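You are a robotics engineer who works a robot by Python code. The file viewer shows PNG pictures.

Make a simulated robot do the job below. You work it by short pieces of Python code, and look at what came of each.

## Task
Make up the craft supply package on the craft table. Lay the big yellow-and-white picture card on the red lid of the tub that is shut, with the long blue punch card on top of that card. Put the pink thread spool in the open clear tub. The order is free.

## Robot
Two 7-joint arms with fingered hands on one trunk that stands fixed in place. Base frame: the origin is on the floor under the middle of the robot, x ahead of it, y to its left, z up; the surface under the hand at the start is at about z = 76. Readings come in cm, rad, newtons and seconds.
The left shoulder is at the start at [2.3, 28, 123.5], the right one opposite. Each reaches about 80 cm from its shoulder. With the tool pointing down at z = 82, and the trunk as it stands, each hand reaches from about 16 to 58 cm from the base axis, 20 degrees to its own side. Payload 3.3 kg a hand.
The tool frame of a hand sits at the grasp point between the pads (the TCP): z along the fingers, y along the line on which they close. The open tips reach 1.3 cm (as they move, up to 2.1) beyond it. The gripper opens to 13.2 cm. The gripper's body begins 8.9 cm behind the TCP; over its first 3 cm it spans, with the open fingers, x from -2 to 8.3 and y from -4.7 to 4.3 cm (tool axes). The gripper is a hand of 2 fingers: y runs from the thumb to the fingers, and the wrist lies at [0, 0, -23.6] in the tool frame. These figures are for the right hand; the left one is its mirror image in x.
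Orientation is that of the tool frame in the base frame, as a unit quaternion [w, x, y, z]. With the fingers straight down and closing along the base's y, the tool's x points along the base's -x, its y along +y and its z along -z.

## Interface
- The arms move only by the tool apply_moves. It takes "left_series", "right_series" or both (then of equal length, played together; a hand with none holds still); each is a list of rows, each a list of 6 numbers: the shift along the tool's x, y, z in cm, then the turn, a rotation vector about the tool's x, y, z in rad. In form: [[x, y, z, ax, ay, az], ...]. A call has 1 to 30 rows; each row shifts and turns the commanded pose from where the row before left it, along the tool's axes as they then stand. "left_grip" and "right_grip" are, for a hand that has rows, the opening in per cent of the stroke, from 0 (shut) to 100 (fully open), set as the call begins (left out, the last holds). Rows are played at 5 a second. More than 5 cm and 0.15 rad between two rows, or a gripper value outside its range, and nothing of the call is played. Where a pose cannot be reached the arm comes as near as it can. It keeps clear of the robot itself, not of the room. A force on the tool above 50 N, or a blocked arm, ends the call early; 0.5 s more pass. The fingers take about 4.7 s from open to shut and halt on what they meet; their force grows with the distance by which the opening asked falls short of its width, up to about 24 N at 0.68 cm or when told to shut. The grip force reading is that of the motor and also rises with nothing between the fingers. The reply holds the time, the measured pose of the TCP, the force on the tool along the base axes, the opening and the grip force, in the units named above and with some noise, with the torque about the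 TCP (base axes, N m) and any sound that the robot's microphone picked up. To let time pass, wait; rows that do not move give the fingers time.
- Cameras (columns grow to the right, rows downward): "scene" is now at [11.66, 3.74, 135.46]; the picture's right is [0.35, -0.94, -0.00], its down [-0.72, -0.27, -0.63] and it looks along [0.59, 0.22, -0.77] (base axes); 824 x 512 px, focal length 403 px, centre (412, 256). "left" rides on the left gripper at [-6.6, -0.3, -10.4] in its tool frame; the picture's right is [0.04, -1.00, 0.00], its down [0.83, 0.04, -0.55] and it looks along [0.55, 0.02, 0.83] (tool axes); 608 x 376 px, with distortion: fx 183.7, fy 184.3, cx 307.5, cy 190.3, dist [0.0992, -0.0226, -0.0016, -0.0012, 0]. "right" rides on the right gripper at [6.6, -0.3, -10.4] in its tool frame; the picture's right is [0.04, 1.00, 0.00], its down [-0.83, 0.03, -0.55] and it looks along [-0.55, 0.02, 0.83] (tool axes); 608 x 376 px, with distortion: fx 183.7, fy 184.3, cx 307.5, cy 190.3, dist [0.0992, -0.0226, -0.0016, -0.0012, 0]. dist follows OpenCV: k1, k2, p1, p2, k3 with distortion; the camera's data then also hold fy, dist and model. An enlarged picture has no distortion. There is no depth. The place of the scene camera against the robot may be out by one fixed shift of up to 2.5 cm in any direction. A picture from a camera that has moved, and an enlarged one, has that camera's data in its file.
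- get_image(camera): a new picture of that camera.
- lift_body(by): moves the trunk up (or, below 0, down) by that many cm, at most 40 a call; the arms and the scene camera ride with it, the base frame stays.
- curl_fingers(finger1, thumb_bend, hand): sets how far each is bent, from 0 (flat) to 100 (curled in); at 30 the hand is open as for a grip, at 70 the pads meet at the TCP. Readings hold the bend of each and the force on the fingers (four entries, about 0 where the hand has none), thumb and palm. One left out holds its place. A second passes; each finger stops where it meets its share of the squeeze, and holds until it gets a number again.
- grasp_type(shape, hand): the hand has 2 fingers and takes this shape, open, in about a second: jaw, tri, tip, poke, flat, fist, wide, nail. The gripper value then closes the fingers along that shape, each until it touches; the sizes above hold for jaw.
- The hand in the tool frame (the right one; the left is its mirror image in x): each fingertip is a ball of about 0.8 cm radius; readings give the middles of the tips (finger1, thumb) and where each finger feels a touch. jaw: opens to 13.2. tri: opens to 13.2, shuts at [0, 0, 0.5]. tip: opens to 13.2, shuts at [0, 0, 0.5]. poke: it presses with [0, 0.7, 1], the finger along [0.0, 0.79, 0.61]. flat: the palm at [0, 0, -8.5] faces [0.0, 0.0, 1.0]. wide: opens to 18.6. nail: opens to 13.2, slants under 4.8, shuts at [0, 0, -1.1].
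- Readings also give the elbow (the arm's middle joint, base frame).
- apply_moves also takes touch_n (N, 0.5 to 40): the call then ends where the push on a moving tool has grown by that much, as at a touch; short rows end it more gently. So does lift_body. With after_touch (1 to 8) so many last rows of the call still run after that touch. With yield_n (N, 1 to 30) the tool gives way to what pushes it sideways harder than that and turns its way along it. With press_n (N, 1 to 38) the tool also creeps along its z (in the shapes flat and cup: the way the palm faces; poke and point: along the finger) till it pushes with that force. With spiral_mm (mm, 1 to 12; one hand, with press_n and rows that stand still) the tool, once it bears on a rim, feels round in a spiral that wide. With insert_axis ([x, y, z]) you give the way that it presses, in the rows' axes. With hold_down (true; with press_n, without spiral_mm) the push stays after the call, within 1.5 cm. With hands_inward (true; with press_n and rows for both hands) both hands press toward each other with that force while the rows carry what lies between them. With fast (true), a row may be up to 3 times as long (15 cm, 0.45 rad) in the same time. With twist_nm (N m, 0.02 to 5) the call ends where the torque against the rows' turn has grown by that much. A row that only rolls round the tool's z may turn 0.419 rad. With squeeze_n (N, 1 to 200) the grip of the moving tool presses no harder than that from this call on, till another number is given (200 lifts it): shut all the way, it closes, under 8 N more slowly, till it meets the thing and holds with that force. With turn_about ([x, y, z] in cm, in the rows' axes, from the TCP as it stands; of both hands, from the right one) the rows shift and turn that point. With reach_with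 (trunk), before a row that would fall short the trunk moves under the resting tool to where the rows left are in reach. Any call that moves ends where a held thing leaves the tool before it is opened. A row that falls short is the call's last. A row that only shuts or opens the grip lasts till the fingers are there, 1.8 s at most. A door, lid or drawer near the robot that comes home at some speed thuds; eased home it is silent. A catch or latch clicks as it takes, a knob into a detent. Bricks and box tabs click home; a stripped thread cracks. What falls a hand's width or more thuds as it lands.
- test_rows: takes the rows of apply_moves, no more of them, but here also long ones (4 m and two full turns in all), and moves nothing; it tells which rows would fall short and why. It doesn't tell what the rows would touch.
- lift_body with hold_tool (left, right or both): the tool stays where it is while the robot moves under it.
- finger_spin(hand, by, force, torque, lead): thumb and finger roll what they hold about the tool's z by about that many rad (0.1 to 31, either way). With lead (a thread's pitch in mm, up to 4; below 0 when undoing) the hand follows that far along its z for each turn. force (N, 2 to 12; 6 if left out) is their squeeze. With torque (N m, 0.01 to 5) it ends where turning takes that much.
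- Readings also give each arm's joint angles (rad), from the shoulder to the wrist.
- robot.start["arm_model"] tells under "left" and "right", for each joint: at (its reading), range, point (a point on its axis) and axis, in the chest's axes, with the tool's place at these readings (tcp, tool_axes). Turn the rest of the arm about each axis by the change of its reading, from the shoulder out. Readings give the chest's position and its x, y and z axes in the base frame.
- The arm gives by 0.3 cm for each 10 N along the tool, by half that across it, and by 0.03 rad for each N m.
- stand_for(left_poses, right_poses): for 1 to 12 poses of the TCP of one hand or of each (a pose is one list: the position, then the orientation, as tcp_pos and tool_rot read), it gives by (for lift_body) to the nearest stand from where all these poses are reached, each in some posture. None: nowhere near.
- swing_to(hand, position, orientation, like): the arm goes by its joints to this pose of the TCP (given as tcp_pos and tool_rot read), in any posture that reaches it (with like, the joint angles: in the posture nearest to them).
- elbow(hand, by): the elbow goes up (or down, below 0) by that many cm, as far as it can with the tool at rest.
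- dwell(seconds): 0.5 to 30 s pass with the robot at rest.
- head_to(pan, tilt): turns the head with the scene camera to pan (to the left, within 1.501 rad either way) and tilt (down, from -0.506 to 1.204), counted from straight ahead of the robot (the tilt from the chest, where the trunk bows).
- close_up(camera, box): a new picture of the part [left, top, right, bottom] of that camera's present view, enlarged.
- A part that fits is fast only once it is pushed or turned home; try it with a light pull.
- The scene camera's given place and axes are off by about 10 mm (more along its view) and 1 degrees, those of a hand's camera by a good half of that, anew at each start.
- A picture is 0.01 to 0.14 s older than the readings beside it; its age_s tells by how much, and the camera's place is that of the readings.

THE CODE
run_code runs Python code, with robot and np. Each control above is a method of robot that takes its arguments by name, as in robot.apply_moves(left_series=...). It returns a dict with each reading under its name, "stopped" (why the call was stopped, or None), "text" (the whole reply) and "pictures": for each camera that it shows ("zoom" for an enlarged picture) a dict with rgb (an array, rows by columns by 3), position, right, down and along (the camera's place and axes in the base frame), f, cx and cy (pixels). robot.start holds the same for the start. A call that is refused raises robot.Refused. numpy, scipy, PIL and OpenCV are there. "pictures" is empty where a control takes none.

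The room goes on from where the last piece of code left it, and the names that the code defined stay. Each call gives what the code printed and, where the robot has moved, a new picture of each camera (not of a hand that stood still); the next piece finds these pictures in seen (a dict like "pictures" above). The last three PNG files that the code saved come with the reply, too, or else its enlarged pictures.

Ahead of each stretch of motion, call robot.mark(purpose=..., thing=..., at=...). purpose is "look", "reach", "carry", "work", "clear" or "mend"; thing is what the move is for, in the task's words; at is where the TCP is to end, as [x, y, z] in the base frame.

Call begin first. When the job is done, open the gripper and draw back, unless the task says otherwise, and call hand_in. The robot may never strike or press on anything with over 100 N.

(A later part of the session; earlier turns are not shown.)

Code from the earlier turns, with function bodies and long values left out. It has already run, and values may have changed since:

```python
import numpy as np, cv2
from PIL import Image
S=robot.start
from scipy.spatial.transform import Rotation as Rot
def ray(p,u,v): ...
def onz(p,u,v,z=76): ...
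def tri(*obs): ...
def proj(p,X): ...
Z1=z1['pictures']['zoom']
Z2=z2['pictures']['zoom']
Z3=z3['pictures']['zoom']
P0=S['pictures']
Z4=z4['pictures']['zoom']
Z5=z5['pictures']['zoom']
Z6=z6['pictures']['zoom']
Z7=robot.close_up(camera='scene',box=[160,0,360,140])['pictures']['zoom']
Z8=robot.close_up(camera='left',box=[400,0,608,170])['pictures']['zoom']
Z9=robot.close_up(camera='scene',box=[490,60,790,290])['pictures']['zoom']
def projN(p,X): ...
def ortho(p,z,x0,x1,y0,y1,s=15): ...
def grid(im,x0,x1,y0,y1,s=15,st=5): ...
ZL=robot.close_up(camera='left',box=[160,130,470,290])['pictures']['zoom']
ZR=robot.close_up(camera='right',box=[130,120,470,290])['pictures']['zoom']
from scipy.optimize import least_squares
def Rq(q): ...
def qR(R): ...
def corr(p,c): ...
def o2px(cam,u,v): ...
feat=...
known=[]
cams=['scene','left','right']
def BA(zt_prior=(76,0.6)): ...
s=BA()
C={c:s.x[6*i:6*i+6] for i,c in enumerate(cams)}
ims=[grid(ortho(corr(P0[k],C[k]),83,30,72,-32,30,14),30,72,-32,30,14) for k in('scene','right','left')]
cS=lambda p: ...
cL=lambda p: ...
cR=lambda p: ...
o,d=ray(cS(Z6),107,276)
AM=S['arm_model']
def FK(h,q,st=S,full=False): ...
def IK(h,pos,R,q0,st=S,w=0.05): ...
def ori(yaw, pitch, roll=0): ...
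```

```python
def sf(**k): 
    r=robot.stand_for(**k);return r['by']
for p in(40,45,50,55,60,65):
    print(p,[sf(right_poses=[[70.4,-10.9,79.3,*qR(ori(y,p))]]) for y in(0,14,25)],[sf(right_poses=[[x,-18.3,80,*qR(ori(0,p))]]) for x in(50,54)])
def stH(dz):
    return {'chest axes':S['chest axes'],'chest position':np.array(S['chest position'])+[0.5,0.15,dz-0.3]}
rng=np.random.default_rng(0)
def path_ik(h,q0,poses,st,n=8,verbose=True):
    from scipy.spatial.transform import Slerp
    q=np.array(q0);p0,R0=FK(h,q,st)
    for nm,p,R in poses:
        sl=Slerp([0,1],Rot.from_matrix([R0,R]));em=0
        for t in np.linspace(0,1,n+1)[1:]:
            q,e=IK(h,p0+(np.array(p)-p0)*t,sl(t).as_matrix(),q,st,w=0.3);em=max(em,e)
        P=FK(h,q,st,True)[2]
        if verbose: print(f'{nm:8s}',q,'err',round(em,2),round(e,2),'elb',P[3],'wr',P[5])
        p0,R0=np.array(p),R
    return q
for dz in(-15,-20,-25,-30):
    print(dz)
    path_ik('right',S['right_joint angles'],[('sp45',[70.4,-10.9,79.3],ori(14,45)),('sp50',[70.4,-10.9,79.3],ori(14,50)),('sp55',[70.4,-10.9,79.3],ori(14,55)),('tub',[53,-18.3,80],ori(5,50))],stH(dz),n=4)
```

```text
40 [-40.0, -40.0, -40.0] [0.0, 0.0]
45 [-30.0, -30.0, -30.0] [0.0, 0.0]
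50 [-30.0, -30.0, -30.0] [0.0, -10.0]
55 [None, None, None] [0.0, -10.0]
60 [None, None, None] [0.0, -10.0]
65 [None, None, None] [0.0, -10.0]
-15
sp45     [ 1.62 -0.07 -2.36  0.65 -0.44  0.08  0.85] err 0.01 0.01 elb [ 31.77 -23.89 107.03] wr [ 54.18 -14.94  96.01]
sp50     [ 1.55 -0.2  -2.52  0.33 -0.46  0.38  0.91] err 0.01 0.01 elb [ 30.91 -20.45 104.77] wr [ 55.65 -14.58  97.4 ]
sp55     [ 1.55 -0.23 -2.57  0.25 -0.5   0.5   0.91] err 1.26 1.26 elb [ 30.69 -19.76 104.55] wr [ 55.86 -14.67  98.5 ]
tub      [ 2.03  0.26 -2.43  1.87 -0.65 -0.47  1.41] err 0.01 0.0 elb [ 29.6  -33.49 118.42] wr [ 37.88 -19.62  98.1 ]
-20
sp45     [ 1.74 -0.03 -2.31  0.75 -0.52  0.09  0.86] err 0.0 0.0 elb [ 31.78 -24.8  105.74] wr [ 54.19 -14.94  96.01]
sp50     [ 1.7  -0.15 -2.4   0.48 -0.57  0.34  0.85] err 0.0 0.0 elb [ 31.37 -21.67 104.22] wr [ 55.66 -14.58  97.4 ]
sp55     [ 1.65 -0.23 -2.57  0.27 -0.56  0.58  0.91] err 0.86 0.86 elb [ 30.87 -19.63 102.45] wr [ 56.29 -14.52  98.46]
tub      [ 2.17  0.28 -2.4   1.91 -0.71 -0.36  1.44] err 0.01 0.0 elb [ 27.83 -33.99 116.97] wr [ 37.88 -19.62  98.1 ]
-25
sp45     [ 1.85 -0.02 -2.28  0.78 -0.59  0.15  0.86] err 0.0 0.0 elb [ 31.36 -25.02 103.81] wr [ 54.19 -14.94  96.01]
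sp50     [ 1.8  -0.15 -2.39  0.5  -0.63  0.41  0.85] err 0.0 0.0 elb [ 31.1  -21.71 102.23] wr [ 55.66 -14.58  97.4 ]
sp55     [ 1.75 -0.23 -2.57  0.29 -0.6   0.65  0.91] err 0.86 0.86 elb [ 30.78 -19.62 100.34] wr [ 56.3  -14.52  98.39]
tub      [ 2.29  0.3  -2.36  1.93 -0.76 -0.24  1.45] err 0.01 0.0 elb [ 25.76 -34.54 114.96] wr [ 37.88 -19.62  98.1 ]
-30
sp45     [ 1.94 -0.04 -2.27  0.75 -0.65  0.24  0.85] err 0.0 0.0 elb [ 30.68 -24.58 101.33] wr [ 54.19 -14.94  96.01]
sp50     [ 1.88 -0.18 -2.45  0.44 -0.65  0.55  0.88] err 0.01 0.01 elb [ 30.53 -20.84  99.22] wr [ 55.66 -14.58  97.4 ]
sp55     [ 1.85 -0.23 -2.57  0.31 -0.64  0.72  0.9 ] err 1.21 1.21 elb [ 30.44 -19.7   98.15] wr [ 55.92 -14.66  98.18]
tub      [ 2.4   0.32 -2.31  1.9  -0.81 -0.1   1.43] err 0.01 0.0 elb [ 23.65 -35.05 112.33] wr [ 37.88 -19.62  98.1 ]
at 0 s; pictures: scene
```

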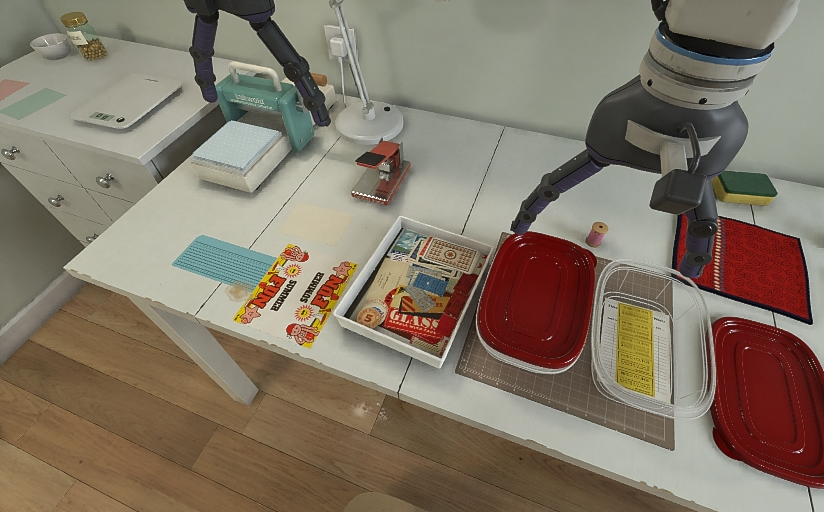

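```python
for dz in(-15,-22):
  for yaw in(-25,-40):
   for roll in (90,-90):
    print(dz,yaw,roll)
    path_ik('left',S['left_joint angles'],[('press',[39,36,77],ori(0,70)),('drag',[33.5,36,77],ori(0,70)),('pre',[24,38,78],ori(yaw,0,roll)),('pinch',[28.5,36,76],ori(yaw,0,roll)),('up',[28.5,34,88],ori(yaw,0,roll)),('place',[38,-2.3,84],ori(yaw,0,roll)),('pinch2',[28.5,50,76],ori(yaw,0,roll))],stH(dz),n=6)
Za=robot.close_up(camera='scene',box=[560,212,636,260])['pictures']['zoom']
Zb=robot.close_up(camera='right',box=[240,195,320,245])['pictures']['zoom']
```

```text
-15 -25 90
press    [ 2.01  1.02 -2.26  2.17 -1.02 -0.3  -2.09] err 0.0 0.0 elb [ 19.08  51.86 113.54] wr [30.92 36.   99.2 ]
drag     [ 2.06  1.13 -2.29  2.4  -1.09 -0.4  -1.98] err 0.0 0.0 elb [ 16.46  53.58 112.99] wr [25.42 36.   99.2 ]
pre      [ 1.51  0.77 -2.56  2.51 -1.47 -2.01 -2.74] err 20.08 20.08 elb [ 24.66  47.22 104.14] wr [14.17 35.37 89.  ]
pinch    [ 1.5   0.74 -2.51  2.51 -1.47 -2.01 -2.76] err 19.59 17.44 elb [ 25.16  46.58 103.92] wr [14.77 34.37 89.01]
up       [ 1.72  0.68 -2.57  2.51 -1.47 -2.01 -2.65] err 16.97 16.34 elb [ 26.5   45.32 108.93] wr [18.33 34.41 91.79]
place    [ 1.28 -0.11 -2.12  1.9  -1.31 -2.01 -3.  ] err 13.35 2.67 elb [29.71 22.51 98.05] wr [19.02  8.33 83.63]
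pinch2   [ 1.57  0.97 -2.57  2.51 -1.47 -2.01 -2.76] err 22.99 22.99 elb [ 20.43  51.37 105.41] wr [13.31 37.93 89.66]
-15 -25 -90
press    [ 2.01  1.02 -2.26  2.17 -1.02 -0.3  -2.09] err 0.0 0.0 elb [ 19.08  51.86 113.54] wr [30.92 36.   99.2 ]
drag     [ 2.06  1.13 -2.29  2.4  -1.09 -0.4  -1.98] err 0.0 0.0 elb [ 16.46  53.58 112.99] wr [25.42 36.   99.2 ]
pre      [ 2.02  2.57 -2.57  1.97 -0.31  0.78 -2.6 ] err 3.69 3.69 elb [-17.57  45.32  96.02] wr [ 3.74 51.35 80.94]
pinch    [ 2.22  2.57 -2.57  1.94 -0.49  0.65 -2.62] err 5.45 5.45 elb [-14.79  45.32  92.24] wr [ 8.21 50.91 80.5 ]
up       [ 1.96  2.57 -2.57  2.39 -0.11  0.41 -2.44] err 4.66 0.51 elb [-18.29  45.32  97.33] wr [ 7.2  44.42 88.45]
place    [ 2.76  2.57 -2.57  2.51 -0.98  0.07 -2.08] err 28.4 28.4 elb [-4.05 45.32 85.42] wr [17.95 39.03 94.49]
pinch2   [ 2.38  2.46 -2.57  1.43 -0.56  0.98 -2.7 ] err 21.31 0.01 elb [-10.62  47.73  91.01] wr [ 7.09 59.98 76.  ]
-15 -40 90
press    [ 2.01  1.02 -2.26  2.17 -1.02 -0.3  -2.09] err 0.0 0.0 elb [ 19.08  51.86 113.54] wr [30.92 36.   99.2 ]
drag     [ 2.06  1.13 -2.29  2.4  -1.09 -0.4  -1.98] err 0.0 0.0 elb [ 16.46  53.58 112.99] wr [25.42 36.   99.2 ]
pre      [ 1.49  0.63 -2.57  2.51 -1.47 -2.01 -2.78] err 23.5 23.5 elb [ 26.97  44.01 103.46] wr [14.55 33.68 88.67]
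pinch    [ 1.52  0.59 -2.57  2.51 -1.47 -2.01 -2.76] err 23.02 20.92 elb [ 27.65  43.12 104.12] wr [15.3  33.19 89.  ]
up       [ 1.71  0.55 -2.57  2.51 -1.47 -2.01 -2.66] err 20.52 19.9 elb [ 28.6   41.96 108.95] wr [18.89 32.56 91.73]
place    [ 1.6  -0.31 -2.56  2.05 -0.92 -1.96 -2.87] err 16.02 0.0 elb [ 30.07  17.68 106.23] wr [19.9  12.89 84.  ]
pinch2   [ 1.54  0.85 -2.57  2.51 -1.47 -2.01 -2.8 ] err 27.93 27.93 elb [ 23.    49.07 104.72] wr [13.81 36.56 89.28]
-15 -40 -90
press    [ 2.01  1.02 -2.26  2.17 -1.02 -0.3  -2.09] err 0.0 0.0 elb [ 19.08  51.86 113.54] wr [30.92 36.   99.2 ]
drag     [ 2.06  1.13 -2.29  2.4  -1.09 -0.4  -1.98] err 0.0 0.0 elb [ 16.46  53.58 112.99] wr [25.42 36.   99.2 ]
pre      [ 2.22  2.52 -2.57  1.76 -0.7   0.93 -2.83] err 0.01 0.0 elb [-14.15  46.33  92.67] wr [ 5.9  53.19 78.  ]
pinch    [ 2.48  2.57 -2.57  1.67 -0.95  0.78 -2.92] err 1.28 1.28 elb [-10.15  45.32  88.27] wr [10.65 52.42 76.89]
up       [ 2.21  2.57 -2.37  2.21 -0.6   0.63 -2.43] err 0.63 0.0 elb [-15.01  45.68  92.9 ] wr [10.4  49.19 88.  ]
place    [ 2.81  2.57 -2.57  2.51 -1.06  0.16 -2.08] err 25.66 25.66 elb [-2.98 45.32 85.12] wr [18.31 38.9  94.71]
pinch2   [ 2.51  2.28 -2.57  1.23 -1.03  1.09 -3.  ] err 18.4 2.41 elb [-6.05 51.32 92.58] wr [ 9.45 63.49 78.24]
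-22 -25 90
press    [ 2.23  1.03 -2.19  2.23 -1.19 -0.1  -2.01] err 0.0 0.0 elb [ 17.33  52.01 109.87] wr [30.92 36.   99.2 ]
drag     [ 2.31  1.14 -2.2   2.48 -1.27 -0.13 -1.87] err 0.0 0.0 elb [ 14.54  53.71 109.23] wr [25.42 36.   99.2 ]
pre      [ 1.63  0.77 -2.57  2.51 -1.47 -2.01 -2.7 ] err 20.35 20.35 elb [24.84 47.36 99.59] wr [16.08 35.56 83.35]
pinch    [ 1.64  0.72 -2.57  2.51 -1.47 -2.01 -2.69] err 19.7 16.67 elb [ 25.79  46.24 100.  ] wr [16.72 34.93 83.59]
up       [ 1.85  0.68 -2.57  2.51 -1.47 -2.01 -2.61] err 17.54 17.54 elb [ 26.21  45.3  104.97] wr [20.3  34.4  86.92]
place    [ 1.33 -0.   -1.94  2.05 -1.47 -2.01 -3.  ] err 14.53 4.74 elb [30.71 25.37 92.7 ] wr [20.47  9.69 81.36]
pinch2   [ 1.67  0.99 -2.57  2.51 -1.47 -2.01 -2.74] err 22.14 22.14 elb [ 20.18  51.69 100.12] wr [14.9  38.13 83.77]
-22 -25 -90
press    [ 2.23  1.03 -2.19  2.23 -1.19 -0.1  -2.01] err 0.0 0.0 elb [ 17.33  52.01 109.87] wr [30.92 36.   99.2 ]
drag     [ 2.31  1.14 -2.2   2.48 -1.27 -0.13 -1.87] err 0.0 0.0 elb [ 14.54  53.71 109.23] wr [25.42 36.   99.2 ]
pre      [ 1.82  2.57 -2.57  2.2  -0.03  0.69 -2.47] err 0.49 0.49 elb [-19.57  45.32  93.35] wr [ 2.76 48.41 78.42]
pinch    [ 2.06  2.57 -2.57  2.19 -0.23  0.54 -2.49] err 2.02 2.02 elb [-17.13  45.32  88.31] wr [ 7.51 47.71 77.79]
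up       [ 1.81  2.5  -2.36  2.51 -0.01  0.38 -2.25] err 1.42 1.42 elb [-18.4   47.09  94.22] wr [ 7.56 45.31 86.86]
place    [ 2.93  2.57 -2.57  2.51 -1.04  0.06 -1.97] err 27.13 27.13 elb [-0.19 45.31 77.59] wr [19.86 38.94 89.82]
pinch2   [ 2.15  2.44 -2.42  1.72 -0.3   0.89 -2.39] err 19.7 0.0 elb [-13.82  48.46  88.18] wr [ 7.09 59.98 76.  ]
-22 -40 90
press    [ 2.23  1.03 -2.19  2.23 -1.19 -0.1  -2.01] err 0.0 0.0 elb [ 17.33  52.01 109.87] wr [30.92 36.   99.2 ]
drag     [ 2.31  1.14 -2.2   2.48 -1.27 -0.13 -1.87] err 0.0 0.0 elb [ 14.54  53.71 109.23] wr [25.42 36.   99.2 ]
pre      [ 1.6   0.63 -2.57  2.51 -1.47 -2.01 -2.73] err 23.98 23.98 elb [27.31 44.05 99.14] wr [16.61 33.71 83.08]
pinch    [ 1.63  0.59 -2.57  2.51 -1.47 -2.01 -2.71] err 23.36 20.5 elb [27.94 43.09 99.69] wr [17.2  33.17 83.39]
up       [ 1.85  0.54 -2.57  2.51 -1.47 -2.01 -2.58] err 20.99 20.99 elb [ 28.33  41.8  105.5 ] wr [21.   32.47 87.09]
place    [ 1.49  0.01 -2.02  2.25 -1.47 -1.93 -2.96] err 16.94 0.0 elb [31.7  26.01 96.96] wr [19.9  12.89 84.  ]
pinch2   [ 1.64  0.87 -2.57  2.51 -1.47 -2.01 -2.76] err 27.49 27.49 elb [22.93 49.36 99.77] wr [15.55 36.73 83.48]
-22 -40 -90
press    [ 2.23  1.03 -2.19  2.23 -1.19 -0.1  -2.01] err 0.0 0.0 elb [ 17.33  52.01 109.87] wr [30.92 36.   99.2 ]
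drag     [ 2.31  1.14 -2.2   2.48 -1.27 -0.13 -1.87] err 0.0 0.0 elb [ 14.54  53.71 109.23] wr [25.42 36.   99.2 ]
pre      [ 2.08  2.57 -2.34  2.02 -0.64  0.88 -2.58] err 0.01 0.01 elb [-16.76  45.73  88.3 ] wr [ 5.91 53.19 78.  ]
pinch    [ 2.26  2.52 -2.5   1.99 -0.61  0.74 -2.59] err 0.0 0.0 elb [-13.54  46.47  85.19] wr [10.4  51.19 76.  ]
up       [ 2.17  2.56 -2.12  2.39 -0.59  0.6  -2.14] err 0.0 0.0 elb [-15.57  46.16  87.17] wr [10.4  49.19 88.  ]
place    [ 2.97  2.57 -2.57  2.51 -1.11  0.17 -1.97] err 24.12 24.12 elb [ 0.68 45.31 77.5 ] wr [20.1  38.85 90.03]
pinch2   [ 2.28  2.21 -2.47  1.42 -0.66  1.18 -2.63] err 16.32 0.01 elb [-8.   52.64 89.29] wr [10.4  65.18 76.  ]
at 0 s; pictures: 057_zoom.png, 058_zoom.png
```

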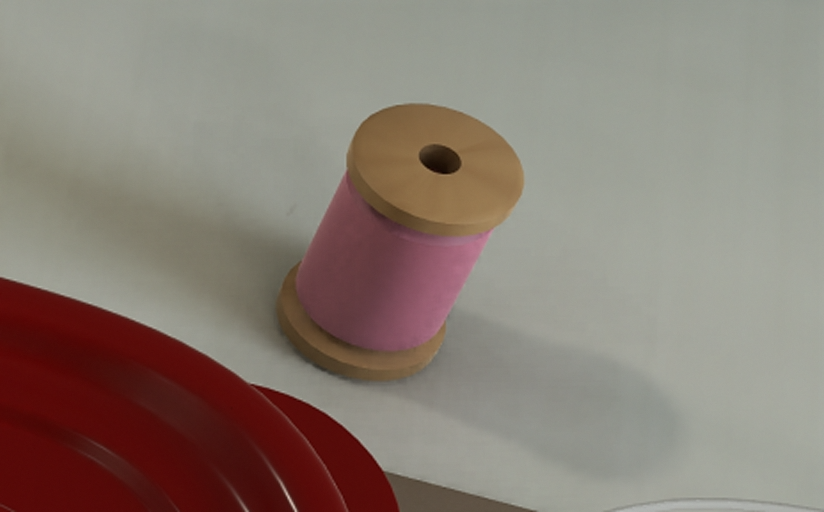

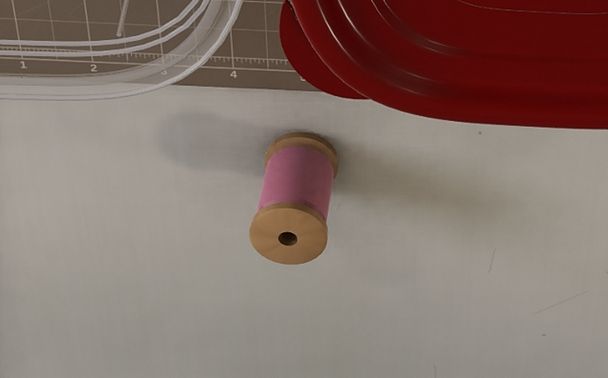

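```python
print('spool top',tri((cS(Za),440,159),(cR(Zb),288,239)),'base',onz(cS(Za),361,320),onz(cR(Zb),302,160))
print('dia',np.linalg.norm(onz(cR(Zb),249,235,80.3)-onz(cR(Zb),328,237,80.3)))
def rodr(a,t):
    K=np.array([[0,-a[2],a[1]],[a[2],0,-a[0]],[-a[1],a[0],0]]);return np.eye(3)+np.sin(t)*K+(1-np.cos(t))*K@K
MM={h:{k:np.array(v,float) for k,v in AM[h].items()} for h in AM}
for h in MM: MM[h]['axis']/=np.linalg.norm(MM[h]['axis'],axis=1)[:,None]
def FKJ(h,q,st):
    m=MM[h];R=np.array(st['chest axes']).T;t=np.array(st['chest position'],float);P=[];A=[]
    for i in range(7):
        a=m['axis'][i];p=m['point'][i];P.append(R@p+t);A.append(R@a)
        Ri=rodr(a,q[i]-m['at'][i]);t=t+R@(p-Ri@p);R=R@Ri
    pos=R@m['tcp']+t;P=np.array(P);A=np.array(A)
    return pos,R@m['tool_axes'].T,P,np.vstack([np.cross(A,pos-P).T,30*A.T])
def IK(h,pos,R,q0,st=S,w=0.05,wc=0.0):
    rg=MM[h]['range'];q0=np.clip(q0,rg[:,0]+1e-3,rg[:,1]-1e-3);mid=rg.mean(1);hw=(rg[:,1]-rg[:,0])/2
    def f(q):
        p,Rt,_,_=FKJ(h,q,st);return np.r_[p-pos,30*cv2.Rodrigues(Rt@R.T)[0].ravel(),w*(q-q0),wc*((q-mid)/hw)**3]
    def J(q): return np.vstack([FKJ(h,q,st)[3],w*np.eye(7),np.diag(wc*3*((q-mid)/hw)**2/hw)])
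    s=least_squares(f,q0,J,bounds=(rg[:,0],rg[:,1]),max_nfev=50);return s.x,np.linalg.norm(s.fun[:6])
st=stH(-22)
for nm,p,R in [('pinch',[28.5,36,76],ori(-35,0,90)),('place',[38,-2.3,84],ori(-35,0,90)),('pinch2',[28.5,50,76],ori(-35,0,90)),('press45',[39,36,77],ori(0,45)),('drag45',[33.5,36,77],ori(0,45)),('press70',[39,36,77],ori(0,70)),('blue45',[43,52,77],ori(0,45))]:
    print(nm);sol=[]
    for i in range(14):
        rg=MM['left']['range'];q,e=IK('left',np.array(p),R,rng.uniform(rg[:,0],rg[:,1]),st,w=0.0,wc=1.0)
        if e<0.3 and not any(np.abs(q-x).max()<0.5 for x in sol): sol.append(q);print('  ',q,FKJ('left',q,st)[2][3])
```

```text
spool top (array([ 70.6 , -10.94,  80.54]), [0.04, 0.04]) base [ 70.93 -11.1   76.  ] [ 70.96 -11.    76.  ]
dia 2.8090427880261335
pinch
   [-0.31  1.52 -1.24  2.    1.25  0.55  1.  ] [ 2.35 57.11 96.88]
   [-0.73  0.38  0.82  2.03 -0.95  0.61  0.47] [-13.6   40.84  80.46]
   [ 2.16  2.52 -2.57  2.06 -0.39  0.68  0.6 ] [-15.01  46.45  86.83]
   [2.56 1.63 2.19 2.   1.22 0.55 0.99] [ 1.92 57.1  96.89]
place
   [ 0.16  0.22 -1.19  2.26  0.68 -0.56 -0.15] [ 8.15 31.94 72.58]
   [ 1.63 -0.06 -2.16  2.26 -0.92 -1.9   3.  ] [ 31.78  24.02 100.86]
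pinch2
   [-0.76  0.79  0.82  1.46 -0.94  1.02  0.38] [-9.17 50.31 86.21]
   [ 2.27  2.32 -2.39  1.51 -0.66  1.07  0.54] [-10.07  50.89  87.95]
press45
drag45
press70
   [ 2.34 -0.29  2.37  2.24  0.81 -0.06 -1.76] [ 24.9   21.73 119.19]
   [ 2.15  1.06 -2.08  2.22 -1.25 -0.11 -2.02] [ 17.47  52.33 108.67]
   [-0.66  2.26  0.55  2.24 -0.9  -0.07 -1.99] [ 17.06  49.7  114.86]
blue45
   [-0.15  2.05 -0.51  2.04 -0.05 -0.19 -2.71] [  7.33  54.6  112.79]
   [ 0.59  0.06  0.83  2.02  0.53 -1.97  0.26] [20.04 32.   77.76]
at 0 s; pictures: none, as the robot has not moved
```

```python
from scipy.spatial.transform import Slerp
def path_ik(h,q0,poses,st,n=8,wc=0.3):
    q=np.array(q0);p0,R0=FKJ(h,q,st)[:2];out=[]
    for nm,p,R in poses:
        sl=Slerp([0,1],Rot.from_matrix([R0,R]));em=0
        for t in np.linspace(0,1,n+1)[1:]:
            q,e=IK(h,p0+(np.array(p)-p0)*t,sl(t).as_matrix(),q,st,w=0.5,wc=wc);em=max(em,e)
        P=FKJ(h,q,st)[2];out.append(q)
        print(f'{nm:8s}',q,'err',round(em,2),round(e,2),'elb',P[3],'wr',P[5])
        p0,R0=np.array(p),R
    return out
qp,_=IK('left',np.array([28.5,36,76]),ori(-35,0,90),[-.5,.9,0,2,0,.3,.7],st,w=.1,wc=1);print(qp)
for yaw,pitch in[(-35,30),(-35,40),(-20,30)]:
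    print(yaw,pitch)
    path_ik('left',qp,[('pre',[24,39,77],ori(-35,0,90)),('drag',[36,36,77],ori(yaw,pitch)),('press',[42,36,77],ori(yaw,pitch)),('hover',[39,38,85],ori(yaw,pitch))],st)
print('cycle')
path_ik('left',qp,[('up',[29,34,86],ori(-35,0,90)),('mid',[33,17,88],ori(-35,0,90)),('place',[38,-2.3,84],ori(-35,0,90)),('back',[33,3,88],ori(-35,10,70)),('mid',[38,28,90],ori(-20,20,40)),('blue',[43,52,77],ori(0,30,0)),('drag',[37,50,77],ori(-45,30,0)),('drag',[36,50,77],ori(-70,30,0)),('pre',[23,50,77],ori(-15,0,90))],st);
```

```text
[-0.73  0.38  0.81  2.03 -0.94  0.62  0.47]
-35 30
pre      [-0.85  0.38  0.96  1.99 -1.02  0.78  0.43] err 0.0 0.0 elb [-16.13  41.13  82.97] wr [ 4.65 52.55 77.  ]
drag     [-0.53  0.86  0.77  2.27 -1.05  0.02  2.68] err 0.01 0.01 elb [-4.46 51.57 85.14] wr [19.24 47.75 88.8 ]
press    [-0.28  1.03  0.45  2.1  -0.92 -0.02  2.7 ] err 0.01 0.0 elb [ 1.13 53.72 86.96] wr [25.24 47.74 88.81]
hover    [-0.44  1.12  0.89  2.23 -1.09  0.14  2.94] err 0.01 0.01 elb [-0.36 55.3  90.64] wr [22.25 49.75 96.81]
-35 40
pre      [-0.85  0.38  0.96  1.99 -1.02  0.78  0.43] err 0.0 0.0 elb [-16.13  41.13  82.97] wr [ 4.65 52.55 77.  ]
drag     [-0.55  1.11  0.74  2.32 -1.06 -0.04  2.92] err 0.02 0.02 elb [-1.4  55.12 90.54] wr [21.17 46.4  92.17]
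press    [-0.17  1.31  0.24  2.13 -0.87 -0.05  2.93] err 0.01 0.01 elb [ 4.24 56.47 93.88] wr [27.17 46.39 92.18]
hover    [ 0.04  1.14  0.63  2.16 -1.47  0.1   3.  ] err 1.01 1.01 elb [ 5.4  55.28 90.43] wr [24.39 49.33 99.56]
-20 30
pre      [-0.85  0.38  0.96  1.99 -1.02  0.78  0.43] err 0.0 0.0 elb [-16.13  41.13  82.97] wr [ 4.65 52.55 77.  ]
drag     [-0.56  0.76  0.75  2.48 -0.99 -0.32  2.86] err 0.03 0.03 elb [-6.3  49.52 83.3 ] wr [16.77 43.02 88.79]
press    [-0.32  0.93  0.45  2.31 -0.87 -0.39  2.87] err 0.01 0.01 elb [-0.23 52.21 84.72] wr [22.77 43.01 88.8 ]
hover    [-0.1   0.76  0.88  2.37 -1.47 -0.15  3.  ] err 2.69 2.69 elb [ 2.38 49.78 81.4 ] wr [19.81 46.88 94.32]
cycle
up       [-0.7   0.36  1.07  2.4  -0.95  0.5   0.91] err 0.01 0.01 elb [-13.47  40.69  80.27] wr [ 9.65 47.56 85.99]
mid      [-0.49  0.78 -0.16  2.51 -0.01 -0.1   0.56] err 4.54 4.54 elb [-4.93 48.33 81.38] wr [16.57 32.05 83.36]
place    [-0.15  0.01 -0.8   2.27  0.22 -0.54 -0.23] err 4.11 0.01 elb [-0.19 26.33 72.06] wr [18.65 11.26 84.  ]
back     [-0.42 -0.27 -0.66  2.51  0.03 -0.87 -0.15] err 4.02 4.02 elb [-6.88 18.73 75.16] wr [15.67 13.61 89.17]
mid      [ 0.38  1.82 -0.66  2.51  0.02 -0.35  2.52] err 8.27 5.42 elb [  2.93  56.79 107.14] wr [21.89 40.1  97.49]
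blue     [ 2.04  1.9  -2.3   2.08 -0.28 -0.31  3.  ] err 4.1 0.16 elb [-2.94 56.42 96.21] wr [22.44 52.04 88.69]
drag     [ 1.67  1.77 -1.95  1.57 -0.52  0.79  2.48] err 0.0 0.0 elb [-0.28 57.22 99.78] wr [22.53 64.47 88.82]
drag     [ 1.8   1.28 -2.32  0.9  -1.04  1.42  1.71] err 0.03 0.02 elb [ 13.42  55.43 101.45] wr [28.99 69.21 88.81]
pre      [ 1.86  2.57 -2.48  1.91  0.1   0.83  0.86] err 0.02 0.01 elb [-19.16  45.49  92.58] wr [ 0.19 56.13 77.01]
at 0 s; pictures: none, as the robot has not moved
```

```python
from scipy.interpolate import PchipInterpolator
cur=dict(S)
ANG={'left':np.array([0,90,0.]),'right':np.array([0,90,0.])}
def upd(r):
    cur.update({k:v for k,v in r.items() if k not in('pictures',)});return r
def pose(h): return np.array(cur[h+'_tcp_pos'],float),Rq(cur[h+'_tool_rot'])
def plan(h,wps,step=3.0,astep=0.13,n=None,ease=True,start=None):
    p0,R0=pose(h) if start is None else (np.array(start[0],float),ori(*start[1]))
    a0=ANG[h] if start is None else start[1]
    W=np.array([np.r_[p0,a0]]+[np.r_[p,a] for p,a in wps],float)
    d=np.maximum(np.linalg.norm(np.diff(W[:,:3],axis=0),axis=1)/step,np.radians(np.linalg.norm(np.diff(W[:,3:],axis=0),axis=1))/astep)+1e-6
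    f=PchipInterpolator(np.r_[0,np.cumsum(d)],W);u=np.linspace(0,d.sum(),400);F=f(u)
    Rs=Rot.from_matrix([ori(*a) for a in F[:,3:]])
    c=np.maximum(np.linalg.norm(np.diff(F[:,:3],axis=0),axis=1)/step,(Rs[:-1].inv()*Rs[1:]).magnitude()/astep)+1e-9
    c=np.r_[0,np.cumsum(c)]
    if n is None: n=int(np.ceil(c[-1]+(1.6 if ease else 0)))
    w=np.ones(n)
    if ease:
        k=np.arange(n);w=np.minimum(1,0.4*(np.minimum(k,n-1-k)+1))
    t=np.cumsum(w)/w.sum();G=f(np.interp(t*c[-1],c,u))
    E=Rot.from_matrix(R0@ori(*a0).T).as_rotvec()
    rows=[];p,R=p0,R0
    for g,ti in zip(G,t):
        Rn=Rot.from_rotvec(E*(1-ti)).as_matrix()@ori(*g[3:])
        rows.append([float(x) for x in np.r_[R.T@(g[:3]-p),Rot.from_matrix(R.T@Rn).as_rotvec()]]);p,R=g[:3],Rn
    return rows,G
def show(h,r=None):
    r=r or cur;p,R=pose(h)
    print(h,'t',r.get('clock'),'stopped',r.get('stopped'),'pos',p,'rot err',np.degrees(Rot.from_matrix(R@ori(*ANG[h]).T).as_rotvec()),'F',r[h+'_force'],'open',r[h+'_opening'],'grip',r[h+'_finger_force'],r[h+'_finger forces'])
    print('  tips',[p+R@t for t in np.array(r[h+'_fingertips'])],r[h+'_fingertips'],'q',r[h+'_joint angles'],'elb',r[h+'_elbow'],'chest',r['chest position'])
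def go(h,wps,grip=None,step=3.0,astep=0.13,n=None,ease=True,extra=0,**k):
    rows,G=plan(h,wps,step,astep,n,ease);rows+=[[0]*6]*extra
    for i in range(0,len(rows),30):
        a={h+'_series':rows[i:i+30]}
        if grip is not None and i==0:a[h+'_grip']=grip
        r=upd(robot.apply_moves(**a,**k))
        if r['stopped']:break
    ANG[h]=np.array(wps[-1][1],float);show(h,r);return r
def test(h,wps,dz=0,n=28):
    rows,G=plan(h,[(np.array(p)+[0,0,dz],a) for p,a in wps],n=n,ease=False)
    r=robot.test_rows(**{h+'_series':rows});print(r['text']);return r
for dz in(10,14,18):
    test('right',[([65,-12.4,86],(14,46,-180)),([70.4,-11.1,79.2],(14,46,-180)),([67,-12,90],(14,46,-180)),([51,-18.3,90],(5,46,-180)),([51,-18.3,79.6],(5,46,-180))],dz)
st=stH(-14)
qp,_=IK('left',np.array([28.5,36,76]),ori(-35,0,90),[-.5,.9,0,2,0,.3,.7],st,w=.1,wc=1);print(qp)
o=path_ik('left',qp,[('pre',[24,39,77],ori(-35,0,90)),('drag',[36,36,77],ori(-30,30)),('press',[42,36,77],ori(-30,30)),('hover',[39,38,84],ori(-30,30))],st)
path_ik('left',qp,[('up',[29,34,85],ori(-35,0,90)),('mid',[34,17,87],ori(-35,0,90)),('place',[38,-2.3,84],ori(-35,0,90)),('back',[34,3,86],ori(-35,5,80)),('mid',[38,28,86],ori(-25,15,40)),('blue',[43,52,77],ori(10,28,0)),('drag',[37,50,77],ori(-35,28,0)),('drag',[36,50,77],ori(-60,28,0)),('pre',[23,50,77],ori(-15,0,90))],st);
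```

```text
every row is in reach
right fingertips at the last pose, as now bent (base frame): [[51.8, -25.8, 89.4], [50.5, -11.0, 89.5]]
every row is in reach
right fingertips at the last pose, as now bent (base frame): [[51.8, -25.8, 93.4], [50.5, -11.0, 93.4]]
every row is in reach
right fingertips at the last pose, as now bent (base frame): [[51.8, -25.8, 97.5], [50.5, -11.0, 97.5]]
[-0.55  1.19 -0.78  1.7   0.96  0.7   0.98]
pre      [-0.76  1.21 -0.7   1.64  1.15  0.81  1.1 ] err 0.01 0.01 elb [-4.04 54.74 98.99] wr [ 4.65 52.55 77.  ]
drag     [-0.34  1.65 -0.74  2.16  0.48 -0.06  2.66] err 0.01 0.01 elb [  4.94  57.34 108.77] wr [18.27 46.23 88.81]
press    [-0.07  1.46 -0.64  2.02  0.08 -0.06  2.72] err 0.0 0.0 elb [  4.69  56.92 104.05] wr [24.28 46.23 88.81]
hover    [ 0.02  1.84 -0.88  2.2   0.34 -0.01  2.89] err 0.01 0.01 elb [  4.6   56.79 114.87] wr [21.28 48.23 95.81]
up       [-0.55  1.53 -0.98  2.11  1.17  0.51  0.91] err 0.01 0.01 elb [  2.31  57.17 105.32] wr [ 9.65 47.55 85.  ]
mid      [-0.13  1.06 -1.02  2.42  0.64 -0.06  0.37] err 0.01 0.01 elb [ 1.83 52.41 92.76] wr [14.65 30.56 86.99]
place    [ 0.08  0.28 -1.16  2.03  0.58 -0.27  0.02] err 0.01 0.0 elb [ 5.63 33.7  80.51] wr [18.65 11.25 84.  ]
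back     [-0.05  0.45 -1.15  2.35  0.63 -0.44  0.08] err 0.01 0.01 elb [ 2.26 38.47 81.73] wr [14.72 16.5  88.05]
mid      [-0.08  1.45 -0.93  2.46  0.67 -0.31  1.65] err 0.01 0.01 elb [  3.96  56.81 103.3 ] wr [17.32 37.64 92.11]
blue     [-0.03  1.52 -0.87  1.98  0.5  -0.55  2.98] err 0.01 0.01 elb [  4.49  57.13 105.35] wr [22.45 48.37 88.08]
drag     [ 0.01  1.64 -1.05  1.56  0.53  0.58  2.9 ] err 0.01 0.01 elb [  4.22  57.38 108.72] wr [19.91 61.96 88.09]
drag     [ 0.74  1.42 -1.31  1.07 -0.49  1.19  2.15] err 0.04 0.04 elb [  8.1   56.52 104.25] wr [25.53 68.04 88.09]
pre      [-0.83  1.1  -0.65  1.4   1.46  0.62  1.41] err 0.11 0.01 elb [-6.66 53.37 97.68] wr [ 0.19 56.11 77.  ]
at 0 s; pictures: scene
```

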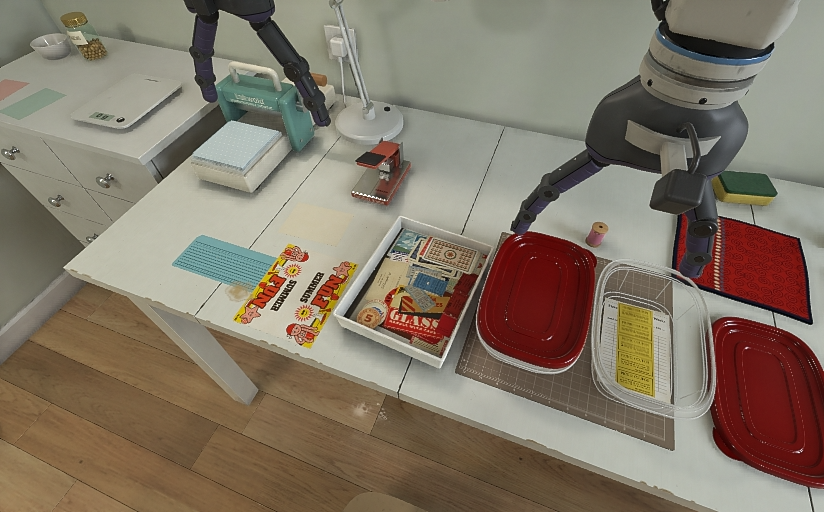

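```python
robot.mark(purpose='reach',thing='pink thread spool',at=[65,-12.4,86])
r=go('right',[([65,-12.4,100],(14,46,-180))],grip=50,astep=0.135)
r=upd(robot.lift_body(by=-14));show('right',r);show('left',r)
```

```text
right t 6.9 stopped None pos [ 64.76 -12.53 100.12] rot err [ 0.05  0.23 -0.09] F [0.0, -1.4, 0.7] open 6.57 grip 0.1 [0.1, 0.0, 0.0, 0.0, 0.0, 0.1]
  tips [array([ 66.15, -16.4 ,  99.79]), array([64.09, -8.22, 99.84])] [[0.08, 4.09, 0.52], [0.08, -4.34, 0.47]] q [1.848, 0.199, -2.14, 1.255, -0.649, -0.194, -2.26] elb [30.8, -31.74, 129.48] chest [0.95, 0.12, 123.39]
right t 9.1 stopped None pos [ 64.69 -12.61  86.34] rot err [ 0.05  0.23 -0.09] F [-0.3, -0.1, 0.6] open 6.57 grip 0.0 [0.0, 0.0, 0.0, 0.1, 0.0, 0.0]
  tips [array([ 66.08, -16.48,  86.01]), array([64.02, -8.3 , 86.06])] [[0.08, 4.09, 0.52], [0.08, -4.34, 0.47]] q [1.85, 0.253, -2.005, 1.306, -0.735, -0.274, -2.323] elb [31.68, -32.83, 114.59] chest [1.8, 0.04, 109.56]
left t 9.1 stopped None pos [45.8  33.62 96.28] rot err [-0.11  0.11  0.11] F [-0.3, -1.0, -0.5] open 13.19 grip 0.0 [0.0, 0.0, 0.0, 0.0, 0.0, 0.0]
  tips [array([45.78, 41.03, 95.76]), array([45.83, 26.14, 95.76])] [[0.0, 7.41, 0.51], [-0.02, -7.48, 0.53]] q [2.344, 0.482, -2.236, 1.325, -1.461, 0.663, -2.475] elb [24.64, 39.36, 125.51] chest [1.8, 0.04, 109.56]
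at 9 s; pictures: scene, right, left
```

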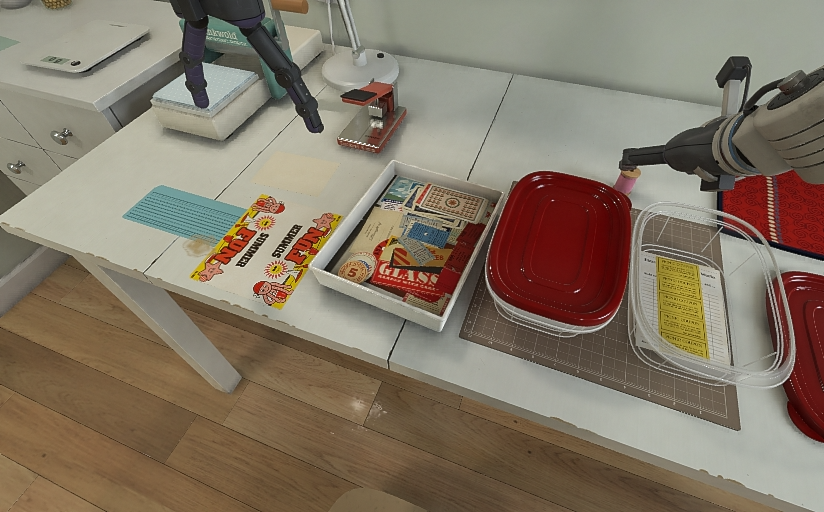

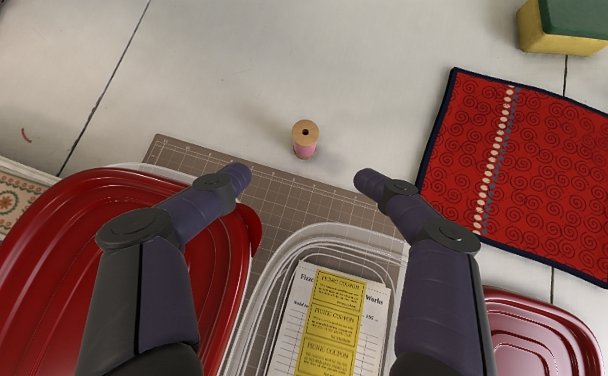

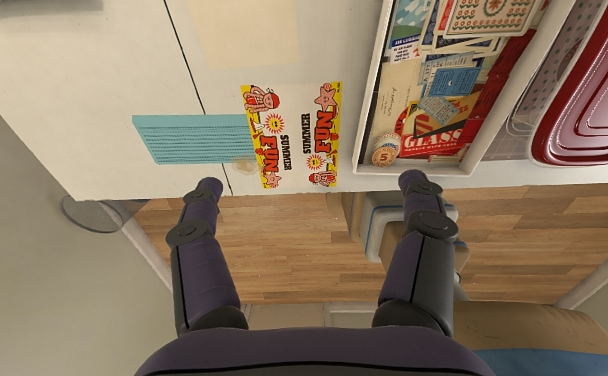

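```python
P1=dict(seen)
Zc=robot.close_up(camera='right',box=[255,105,355,167])['pictures']['zoom']
Zd=robot.close_up(camera='left',box=[120,60,380,220])['pictures']['zoom']
print(tri((cR(P1['right']),305,132),(cR(Zb),288,239)),onz(cR(P1['right']),305,132,80.4))
print('mat corner',onz(cR(P1['right']),156,134,76.2))
print(proj(cR(Zc),[70.6,-10.94,80.5]))
ims=[grid(ortho(corr(P1[k],C[k]),76,25,55,20,65,20),25,55,20,65,20) for k in('scene','left')]
Image.fromarray(np.vstack(ims)).save('o.png')
Image.fromarray(Zc['rgb']).save('c.png')
Image.fromarray(grid(ortho(cR(P1['right']),82.8,45,75,-30,10,20),45,75,-30,10,20)).save('o2.png')
```

```text
(array([ 70.85, -10.93,  80.36]), [0.03, 0.03]) [ 70.85 -10.91  80.4 ]
mat corner [67.46  5.79 76.2 ]
[301.17 172.76]
at 9 s; pictures: o.png, c.png, o2.png
```

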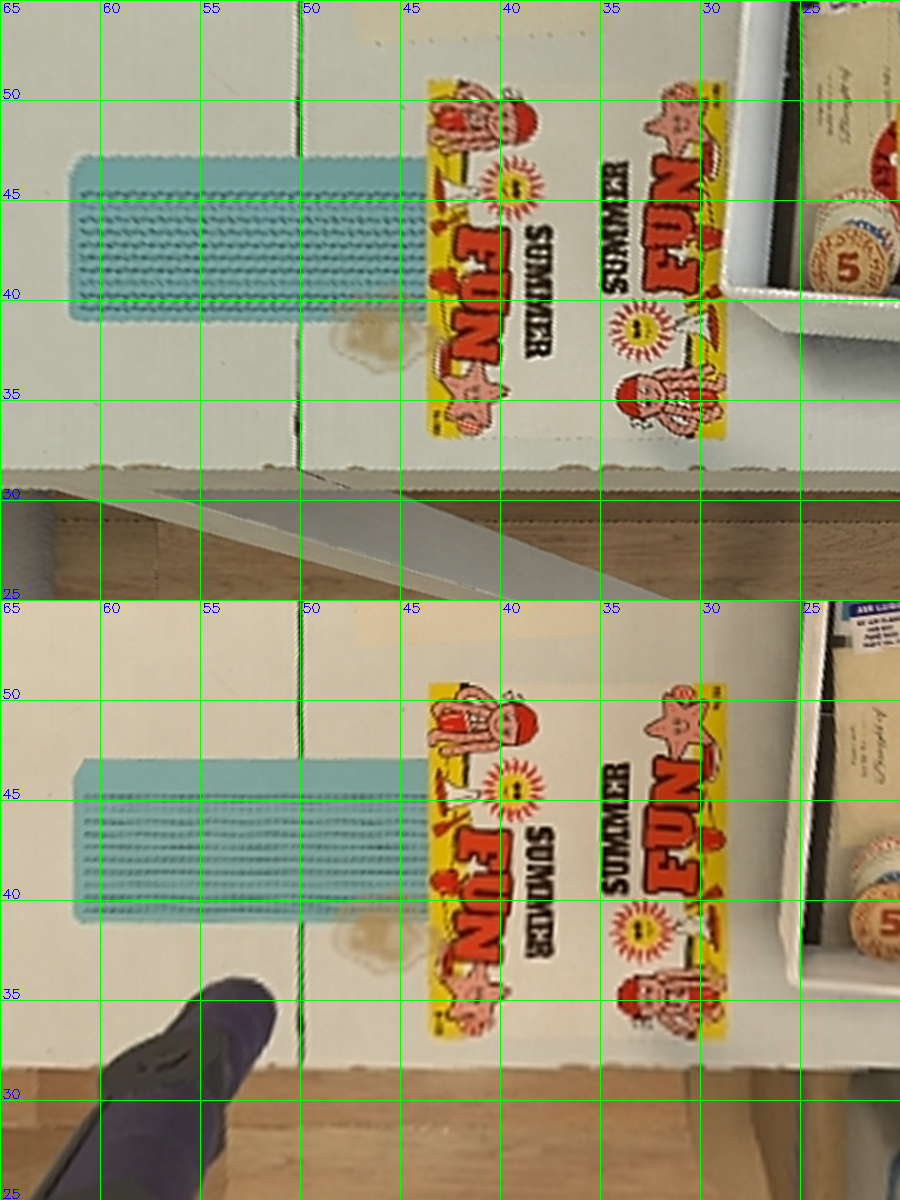

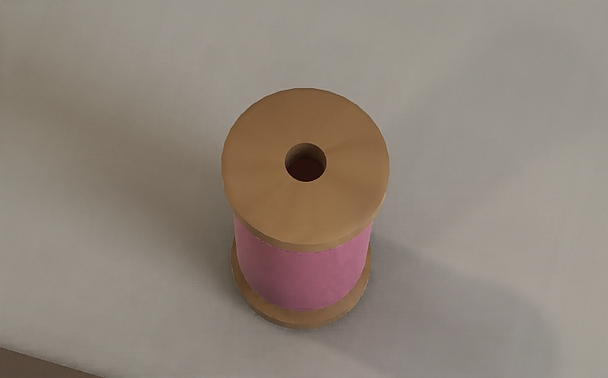

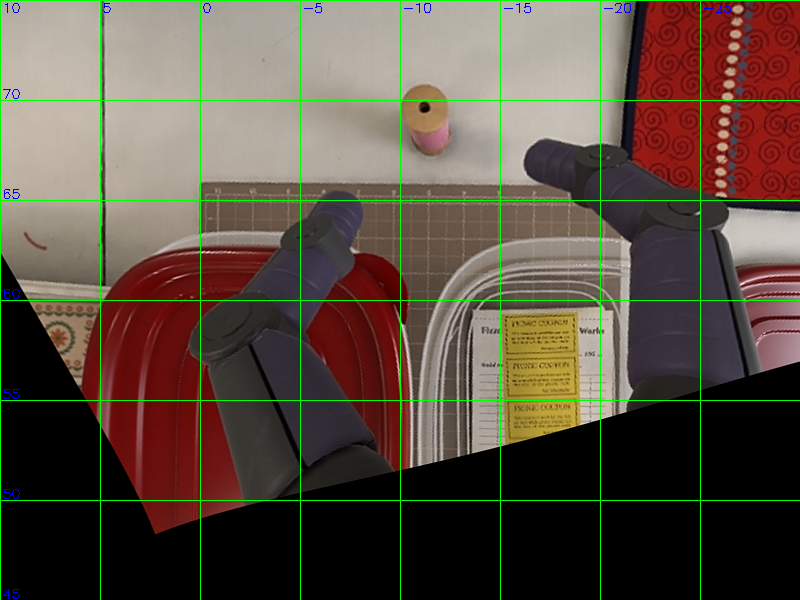

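```python
A=(14,48,-180);T=np.array([70.85,-10.98,79.0])-0.5*ori(*A)[:,2];print(T)
rows,_=plan('right',[(T,A)],step=2);t=robot.test_rows(right_series=rows);print(t['text'])
if 'every row is in reach' in t['text']:
    robot.mark(purpose='reach',thing='pink thread spool',at=T.tolist())
    r=go('right',[(T,A)],grip=38,step=2)
```

```text
[ 70.53 -11.06  79.37]
every row is in reach
right fingertips at the last pose, as now bent (base frame): [[72.0, -14.8, 78.9], [70.0, -6.8, 78.9]]
right t 11.7 stopped None pos [ 70.69 -10.98  79.33] rot err [ 0.16 -0.25  0.07] F [0.2, 0.0, 0.0] open 5.03 grip 0.2 [0.0, 0.0, 0.1, 0.0, 0.0, 0.0]
  tips [array([ 71.85, -14.12,  78.96]), array([70.18, -7.64, 78.97])] [[0.02, 3.33, 0.51], [-0.01, -3.36, 0.48]] q [1.597, -0.061, -2.115, 0.546, -0.576, 0.045, -2.529] elb [32.35, -23.9, 106.98] chest [1.85, 0.07, 109.55]
at 12 s; pictures: scene, right
```

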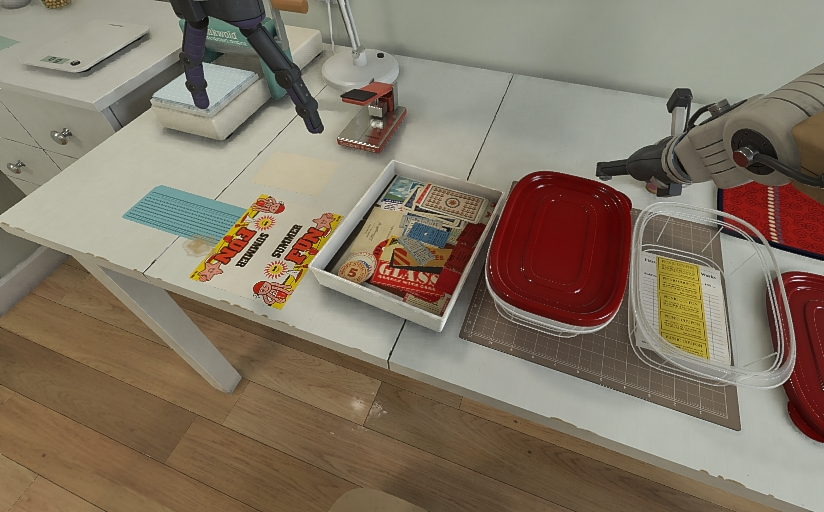

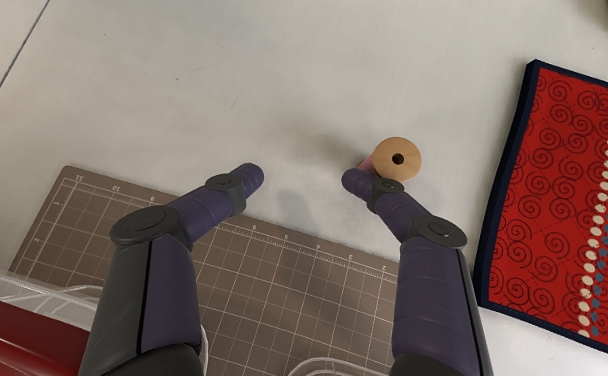

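```python
print(r['text'])
P2=dict(seen)
g=robot.get_image(camera='right')['pictures']['right']
Ze=robot.close_up(camera='right',box=[320,115,460,205])['pictures']['zoom']
Zf=robot.close_up(camera='scene',box=[580,140,720,228])['pictures']['zoom']
print(onz(cR(P2['right']),398,158,80.4))
```

```text
clock: 11.7
left_tcp_pos: [45.73, 33.59, 96.16]
left_tool_rot: [-0.001, -0.001, 1.0, -0.001]
left_force: [-0.3, -0.1, 0.8]
left_wrist_torque: [0.02, 0.02, -0.04]
left_opening: 13.19
left_finger_force: 0.0
left_shape: jaw
left_bend: [30.0, 30.0]
left_finger forces: [0.0, 0.0, 0.0, 0.0, 0.1, 0.1]
left_fingertips: [[0.0, 7.41, 0.51], [-0.02, -7.48, 0.53]]
left_joint angles: [2.342, 0.482, -2.236, 1.325, -1.461, 0.663, -2.473]
left_elbow: [24.86, 39.42, 125.49]
right_tcp_pos: [70.69, -10.98, 79.33]
right_tool_rot: [-0.045, 0.926, 0.114, 0.358]
right_force: [0.2, 0.0, 0.0]
right_wrist_torque: [-0.03, 0.0, -0.03]
right_opening: 5.03
right_finger_force: 0.2
right_shape: jaw
right_bend: [55.0, 54.0]
right_finger forces: [0.0, 0.0, 0.1, 0.0, 0.0, 0.0]
right_fingertips: [[0.02, 3.33, 0.51], [-0.01, -3.36, 0.48]]
right_joint angles: [1.597, -0.061, -2.115, 0.546, -0.576, 0.045, -2.529]
right_elbow: [32.35, -23.9, 106.98]
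right joints allow a turn about the tool's z of: [5.934, -0.873]
trunk travel left (down, up): [-37.6, 38.5]
chest position: [1.85, 0.07, 109.55]
chest axes: [[0.9977, 0.0, -0.0675], [0.0, 1.0, -0.0009], [0.0675, 0.0009, 0.9977]]
head pan, tilt: [0.356, 0.88]
[ 73.39 -15.91  80.4 ]
at 12 s; pictures: 072_zoom.png, 073_zoom.png
```

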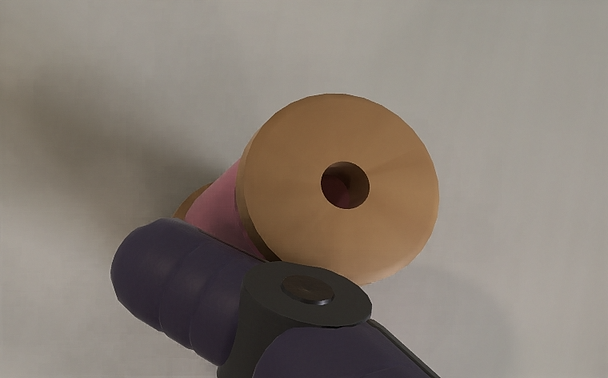

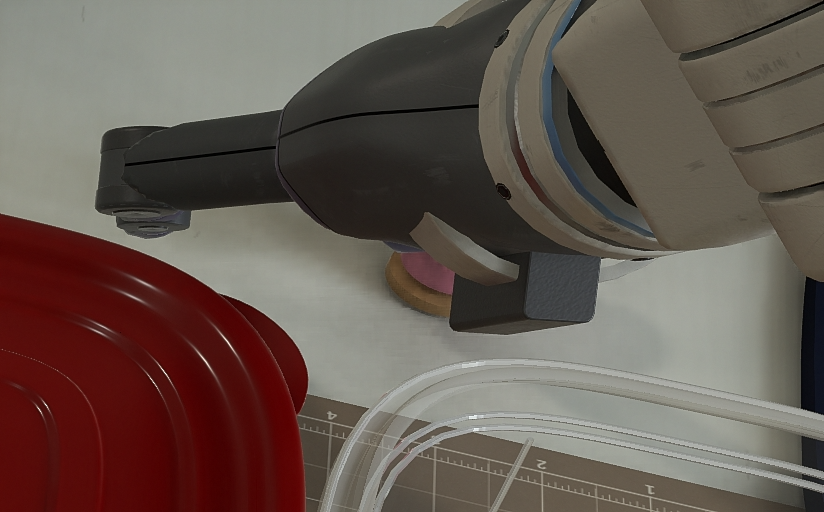

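```python
print(onz(cR(Ze),345,185,80.4),onz(cS(Zf),440,278,76.2))
A=(10,44,-180);z=ori(*A)[:,2];T=np.array([73.4,-15.9,79.0])-0.5*z
pre=T-4.5*z+[0,0,0.3]
w=[([68.8,-11.5,82.3],(13,47,-180)),(pre,A)]
rows,_=plan('right',w+[(T,A)],step=2);t=robot.test_rows(right_series=rows);print(t['text'])
if 'every row is in reach' in t['text']:
    robot.mark(purpose='mend',thing='pink thread spool',at=pre.tolist())
    r=go('right',w,grip=45,step=2)
```

```text
[ 73.33 -15.92  80.4 ] [ 73.31 -15.98  76.2 ]
every row is in reach
right fingertips at the last pose, as now bent (base frame): [[73.9, -19.1, 79.0], [72.7, -12.6, 79.0]]
right t 14.1 stopped None pos [ 69.84 -16.42  82.8 ] rot err [-0.31  0.1   0.1 ] F [-0.6, 0.2, -0.1] open 5.94 grip 0.1 [0.1, 0.1, 0.0, 0.0, 0.0, 0.0]
  tips [array([ 70.78, -20.04,  82.49]), array([ 69.48, -12.61,  82.57])] [[-0.03, 3.73, 0.44], [0.07, -3.81, 0.37]] q [1.724, 0.206, -2.066, 0.998, -0.586, -0.194, -2.447] elb [32.48, -31.72, 110.62] chest [1.85, 0.04, 109.55]
at 14 s; pictures: scene, right
```

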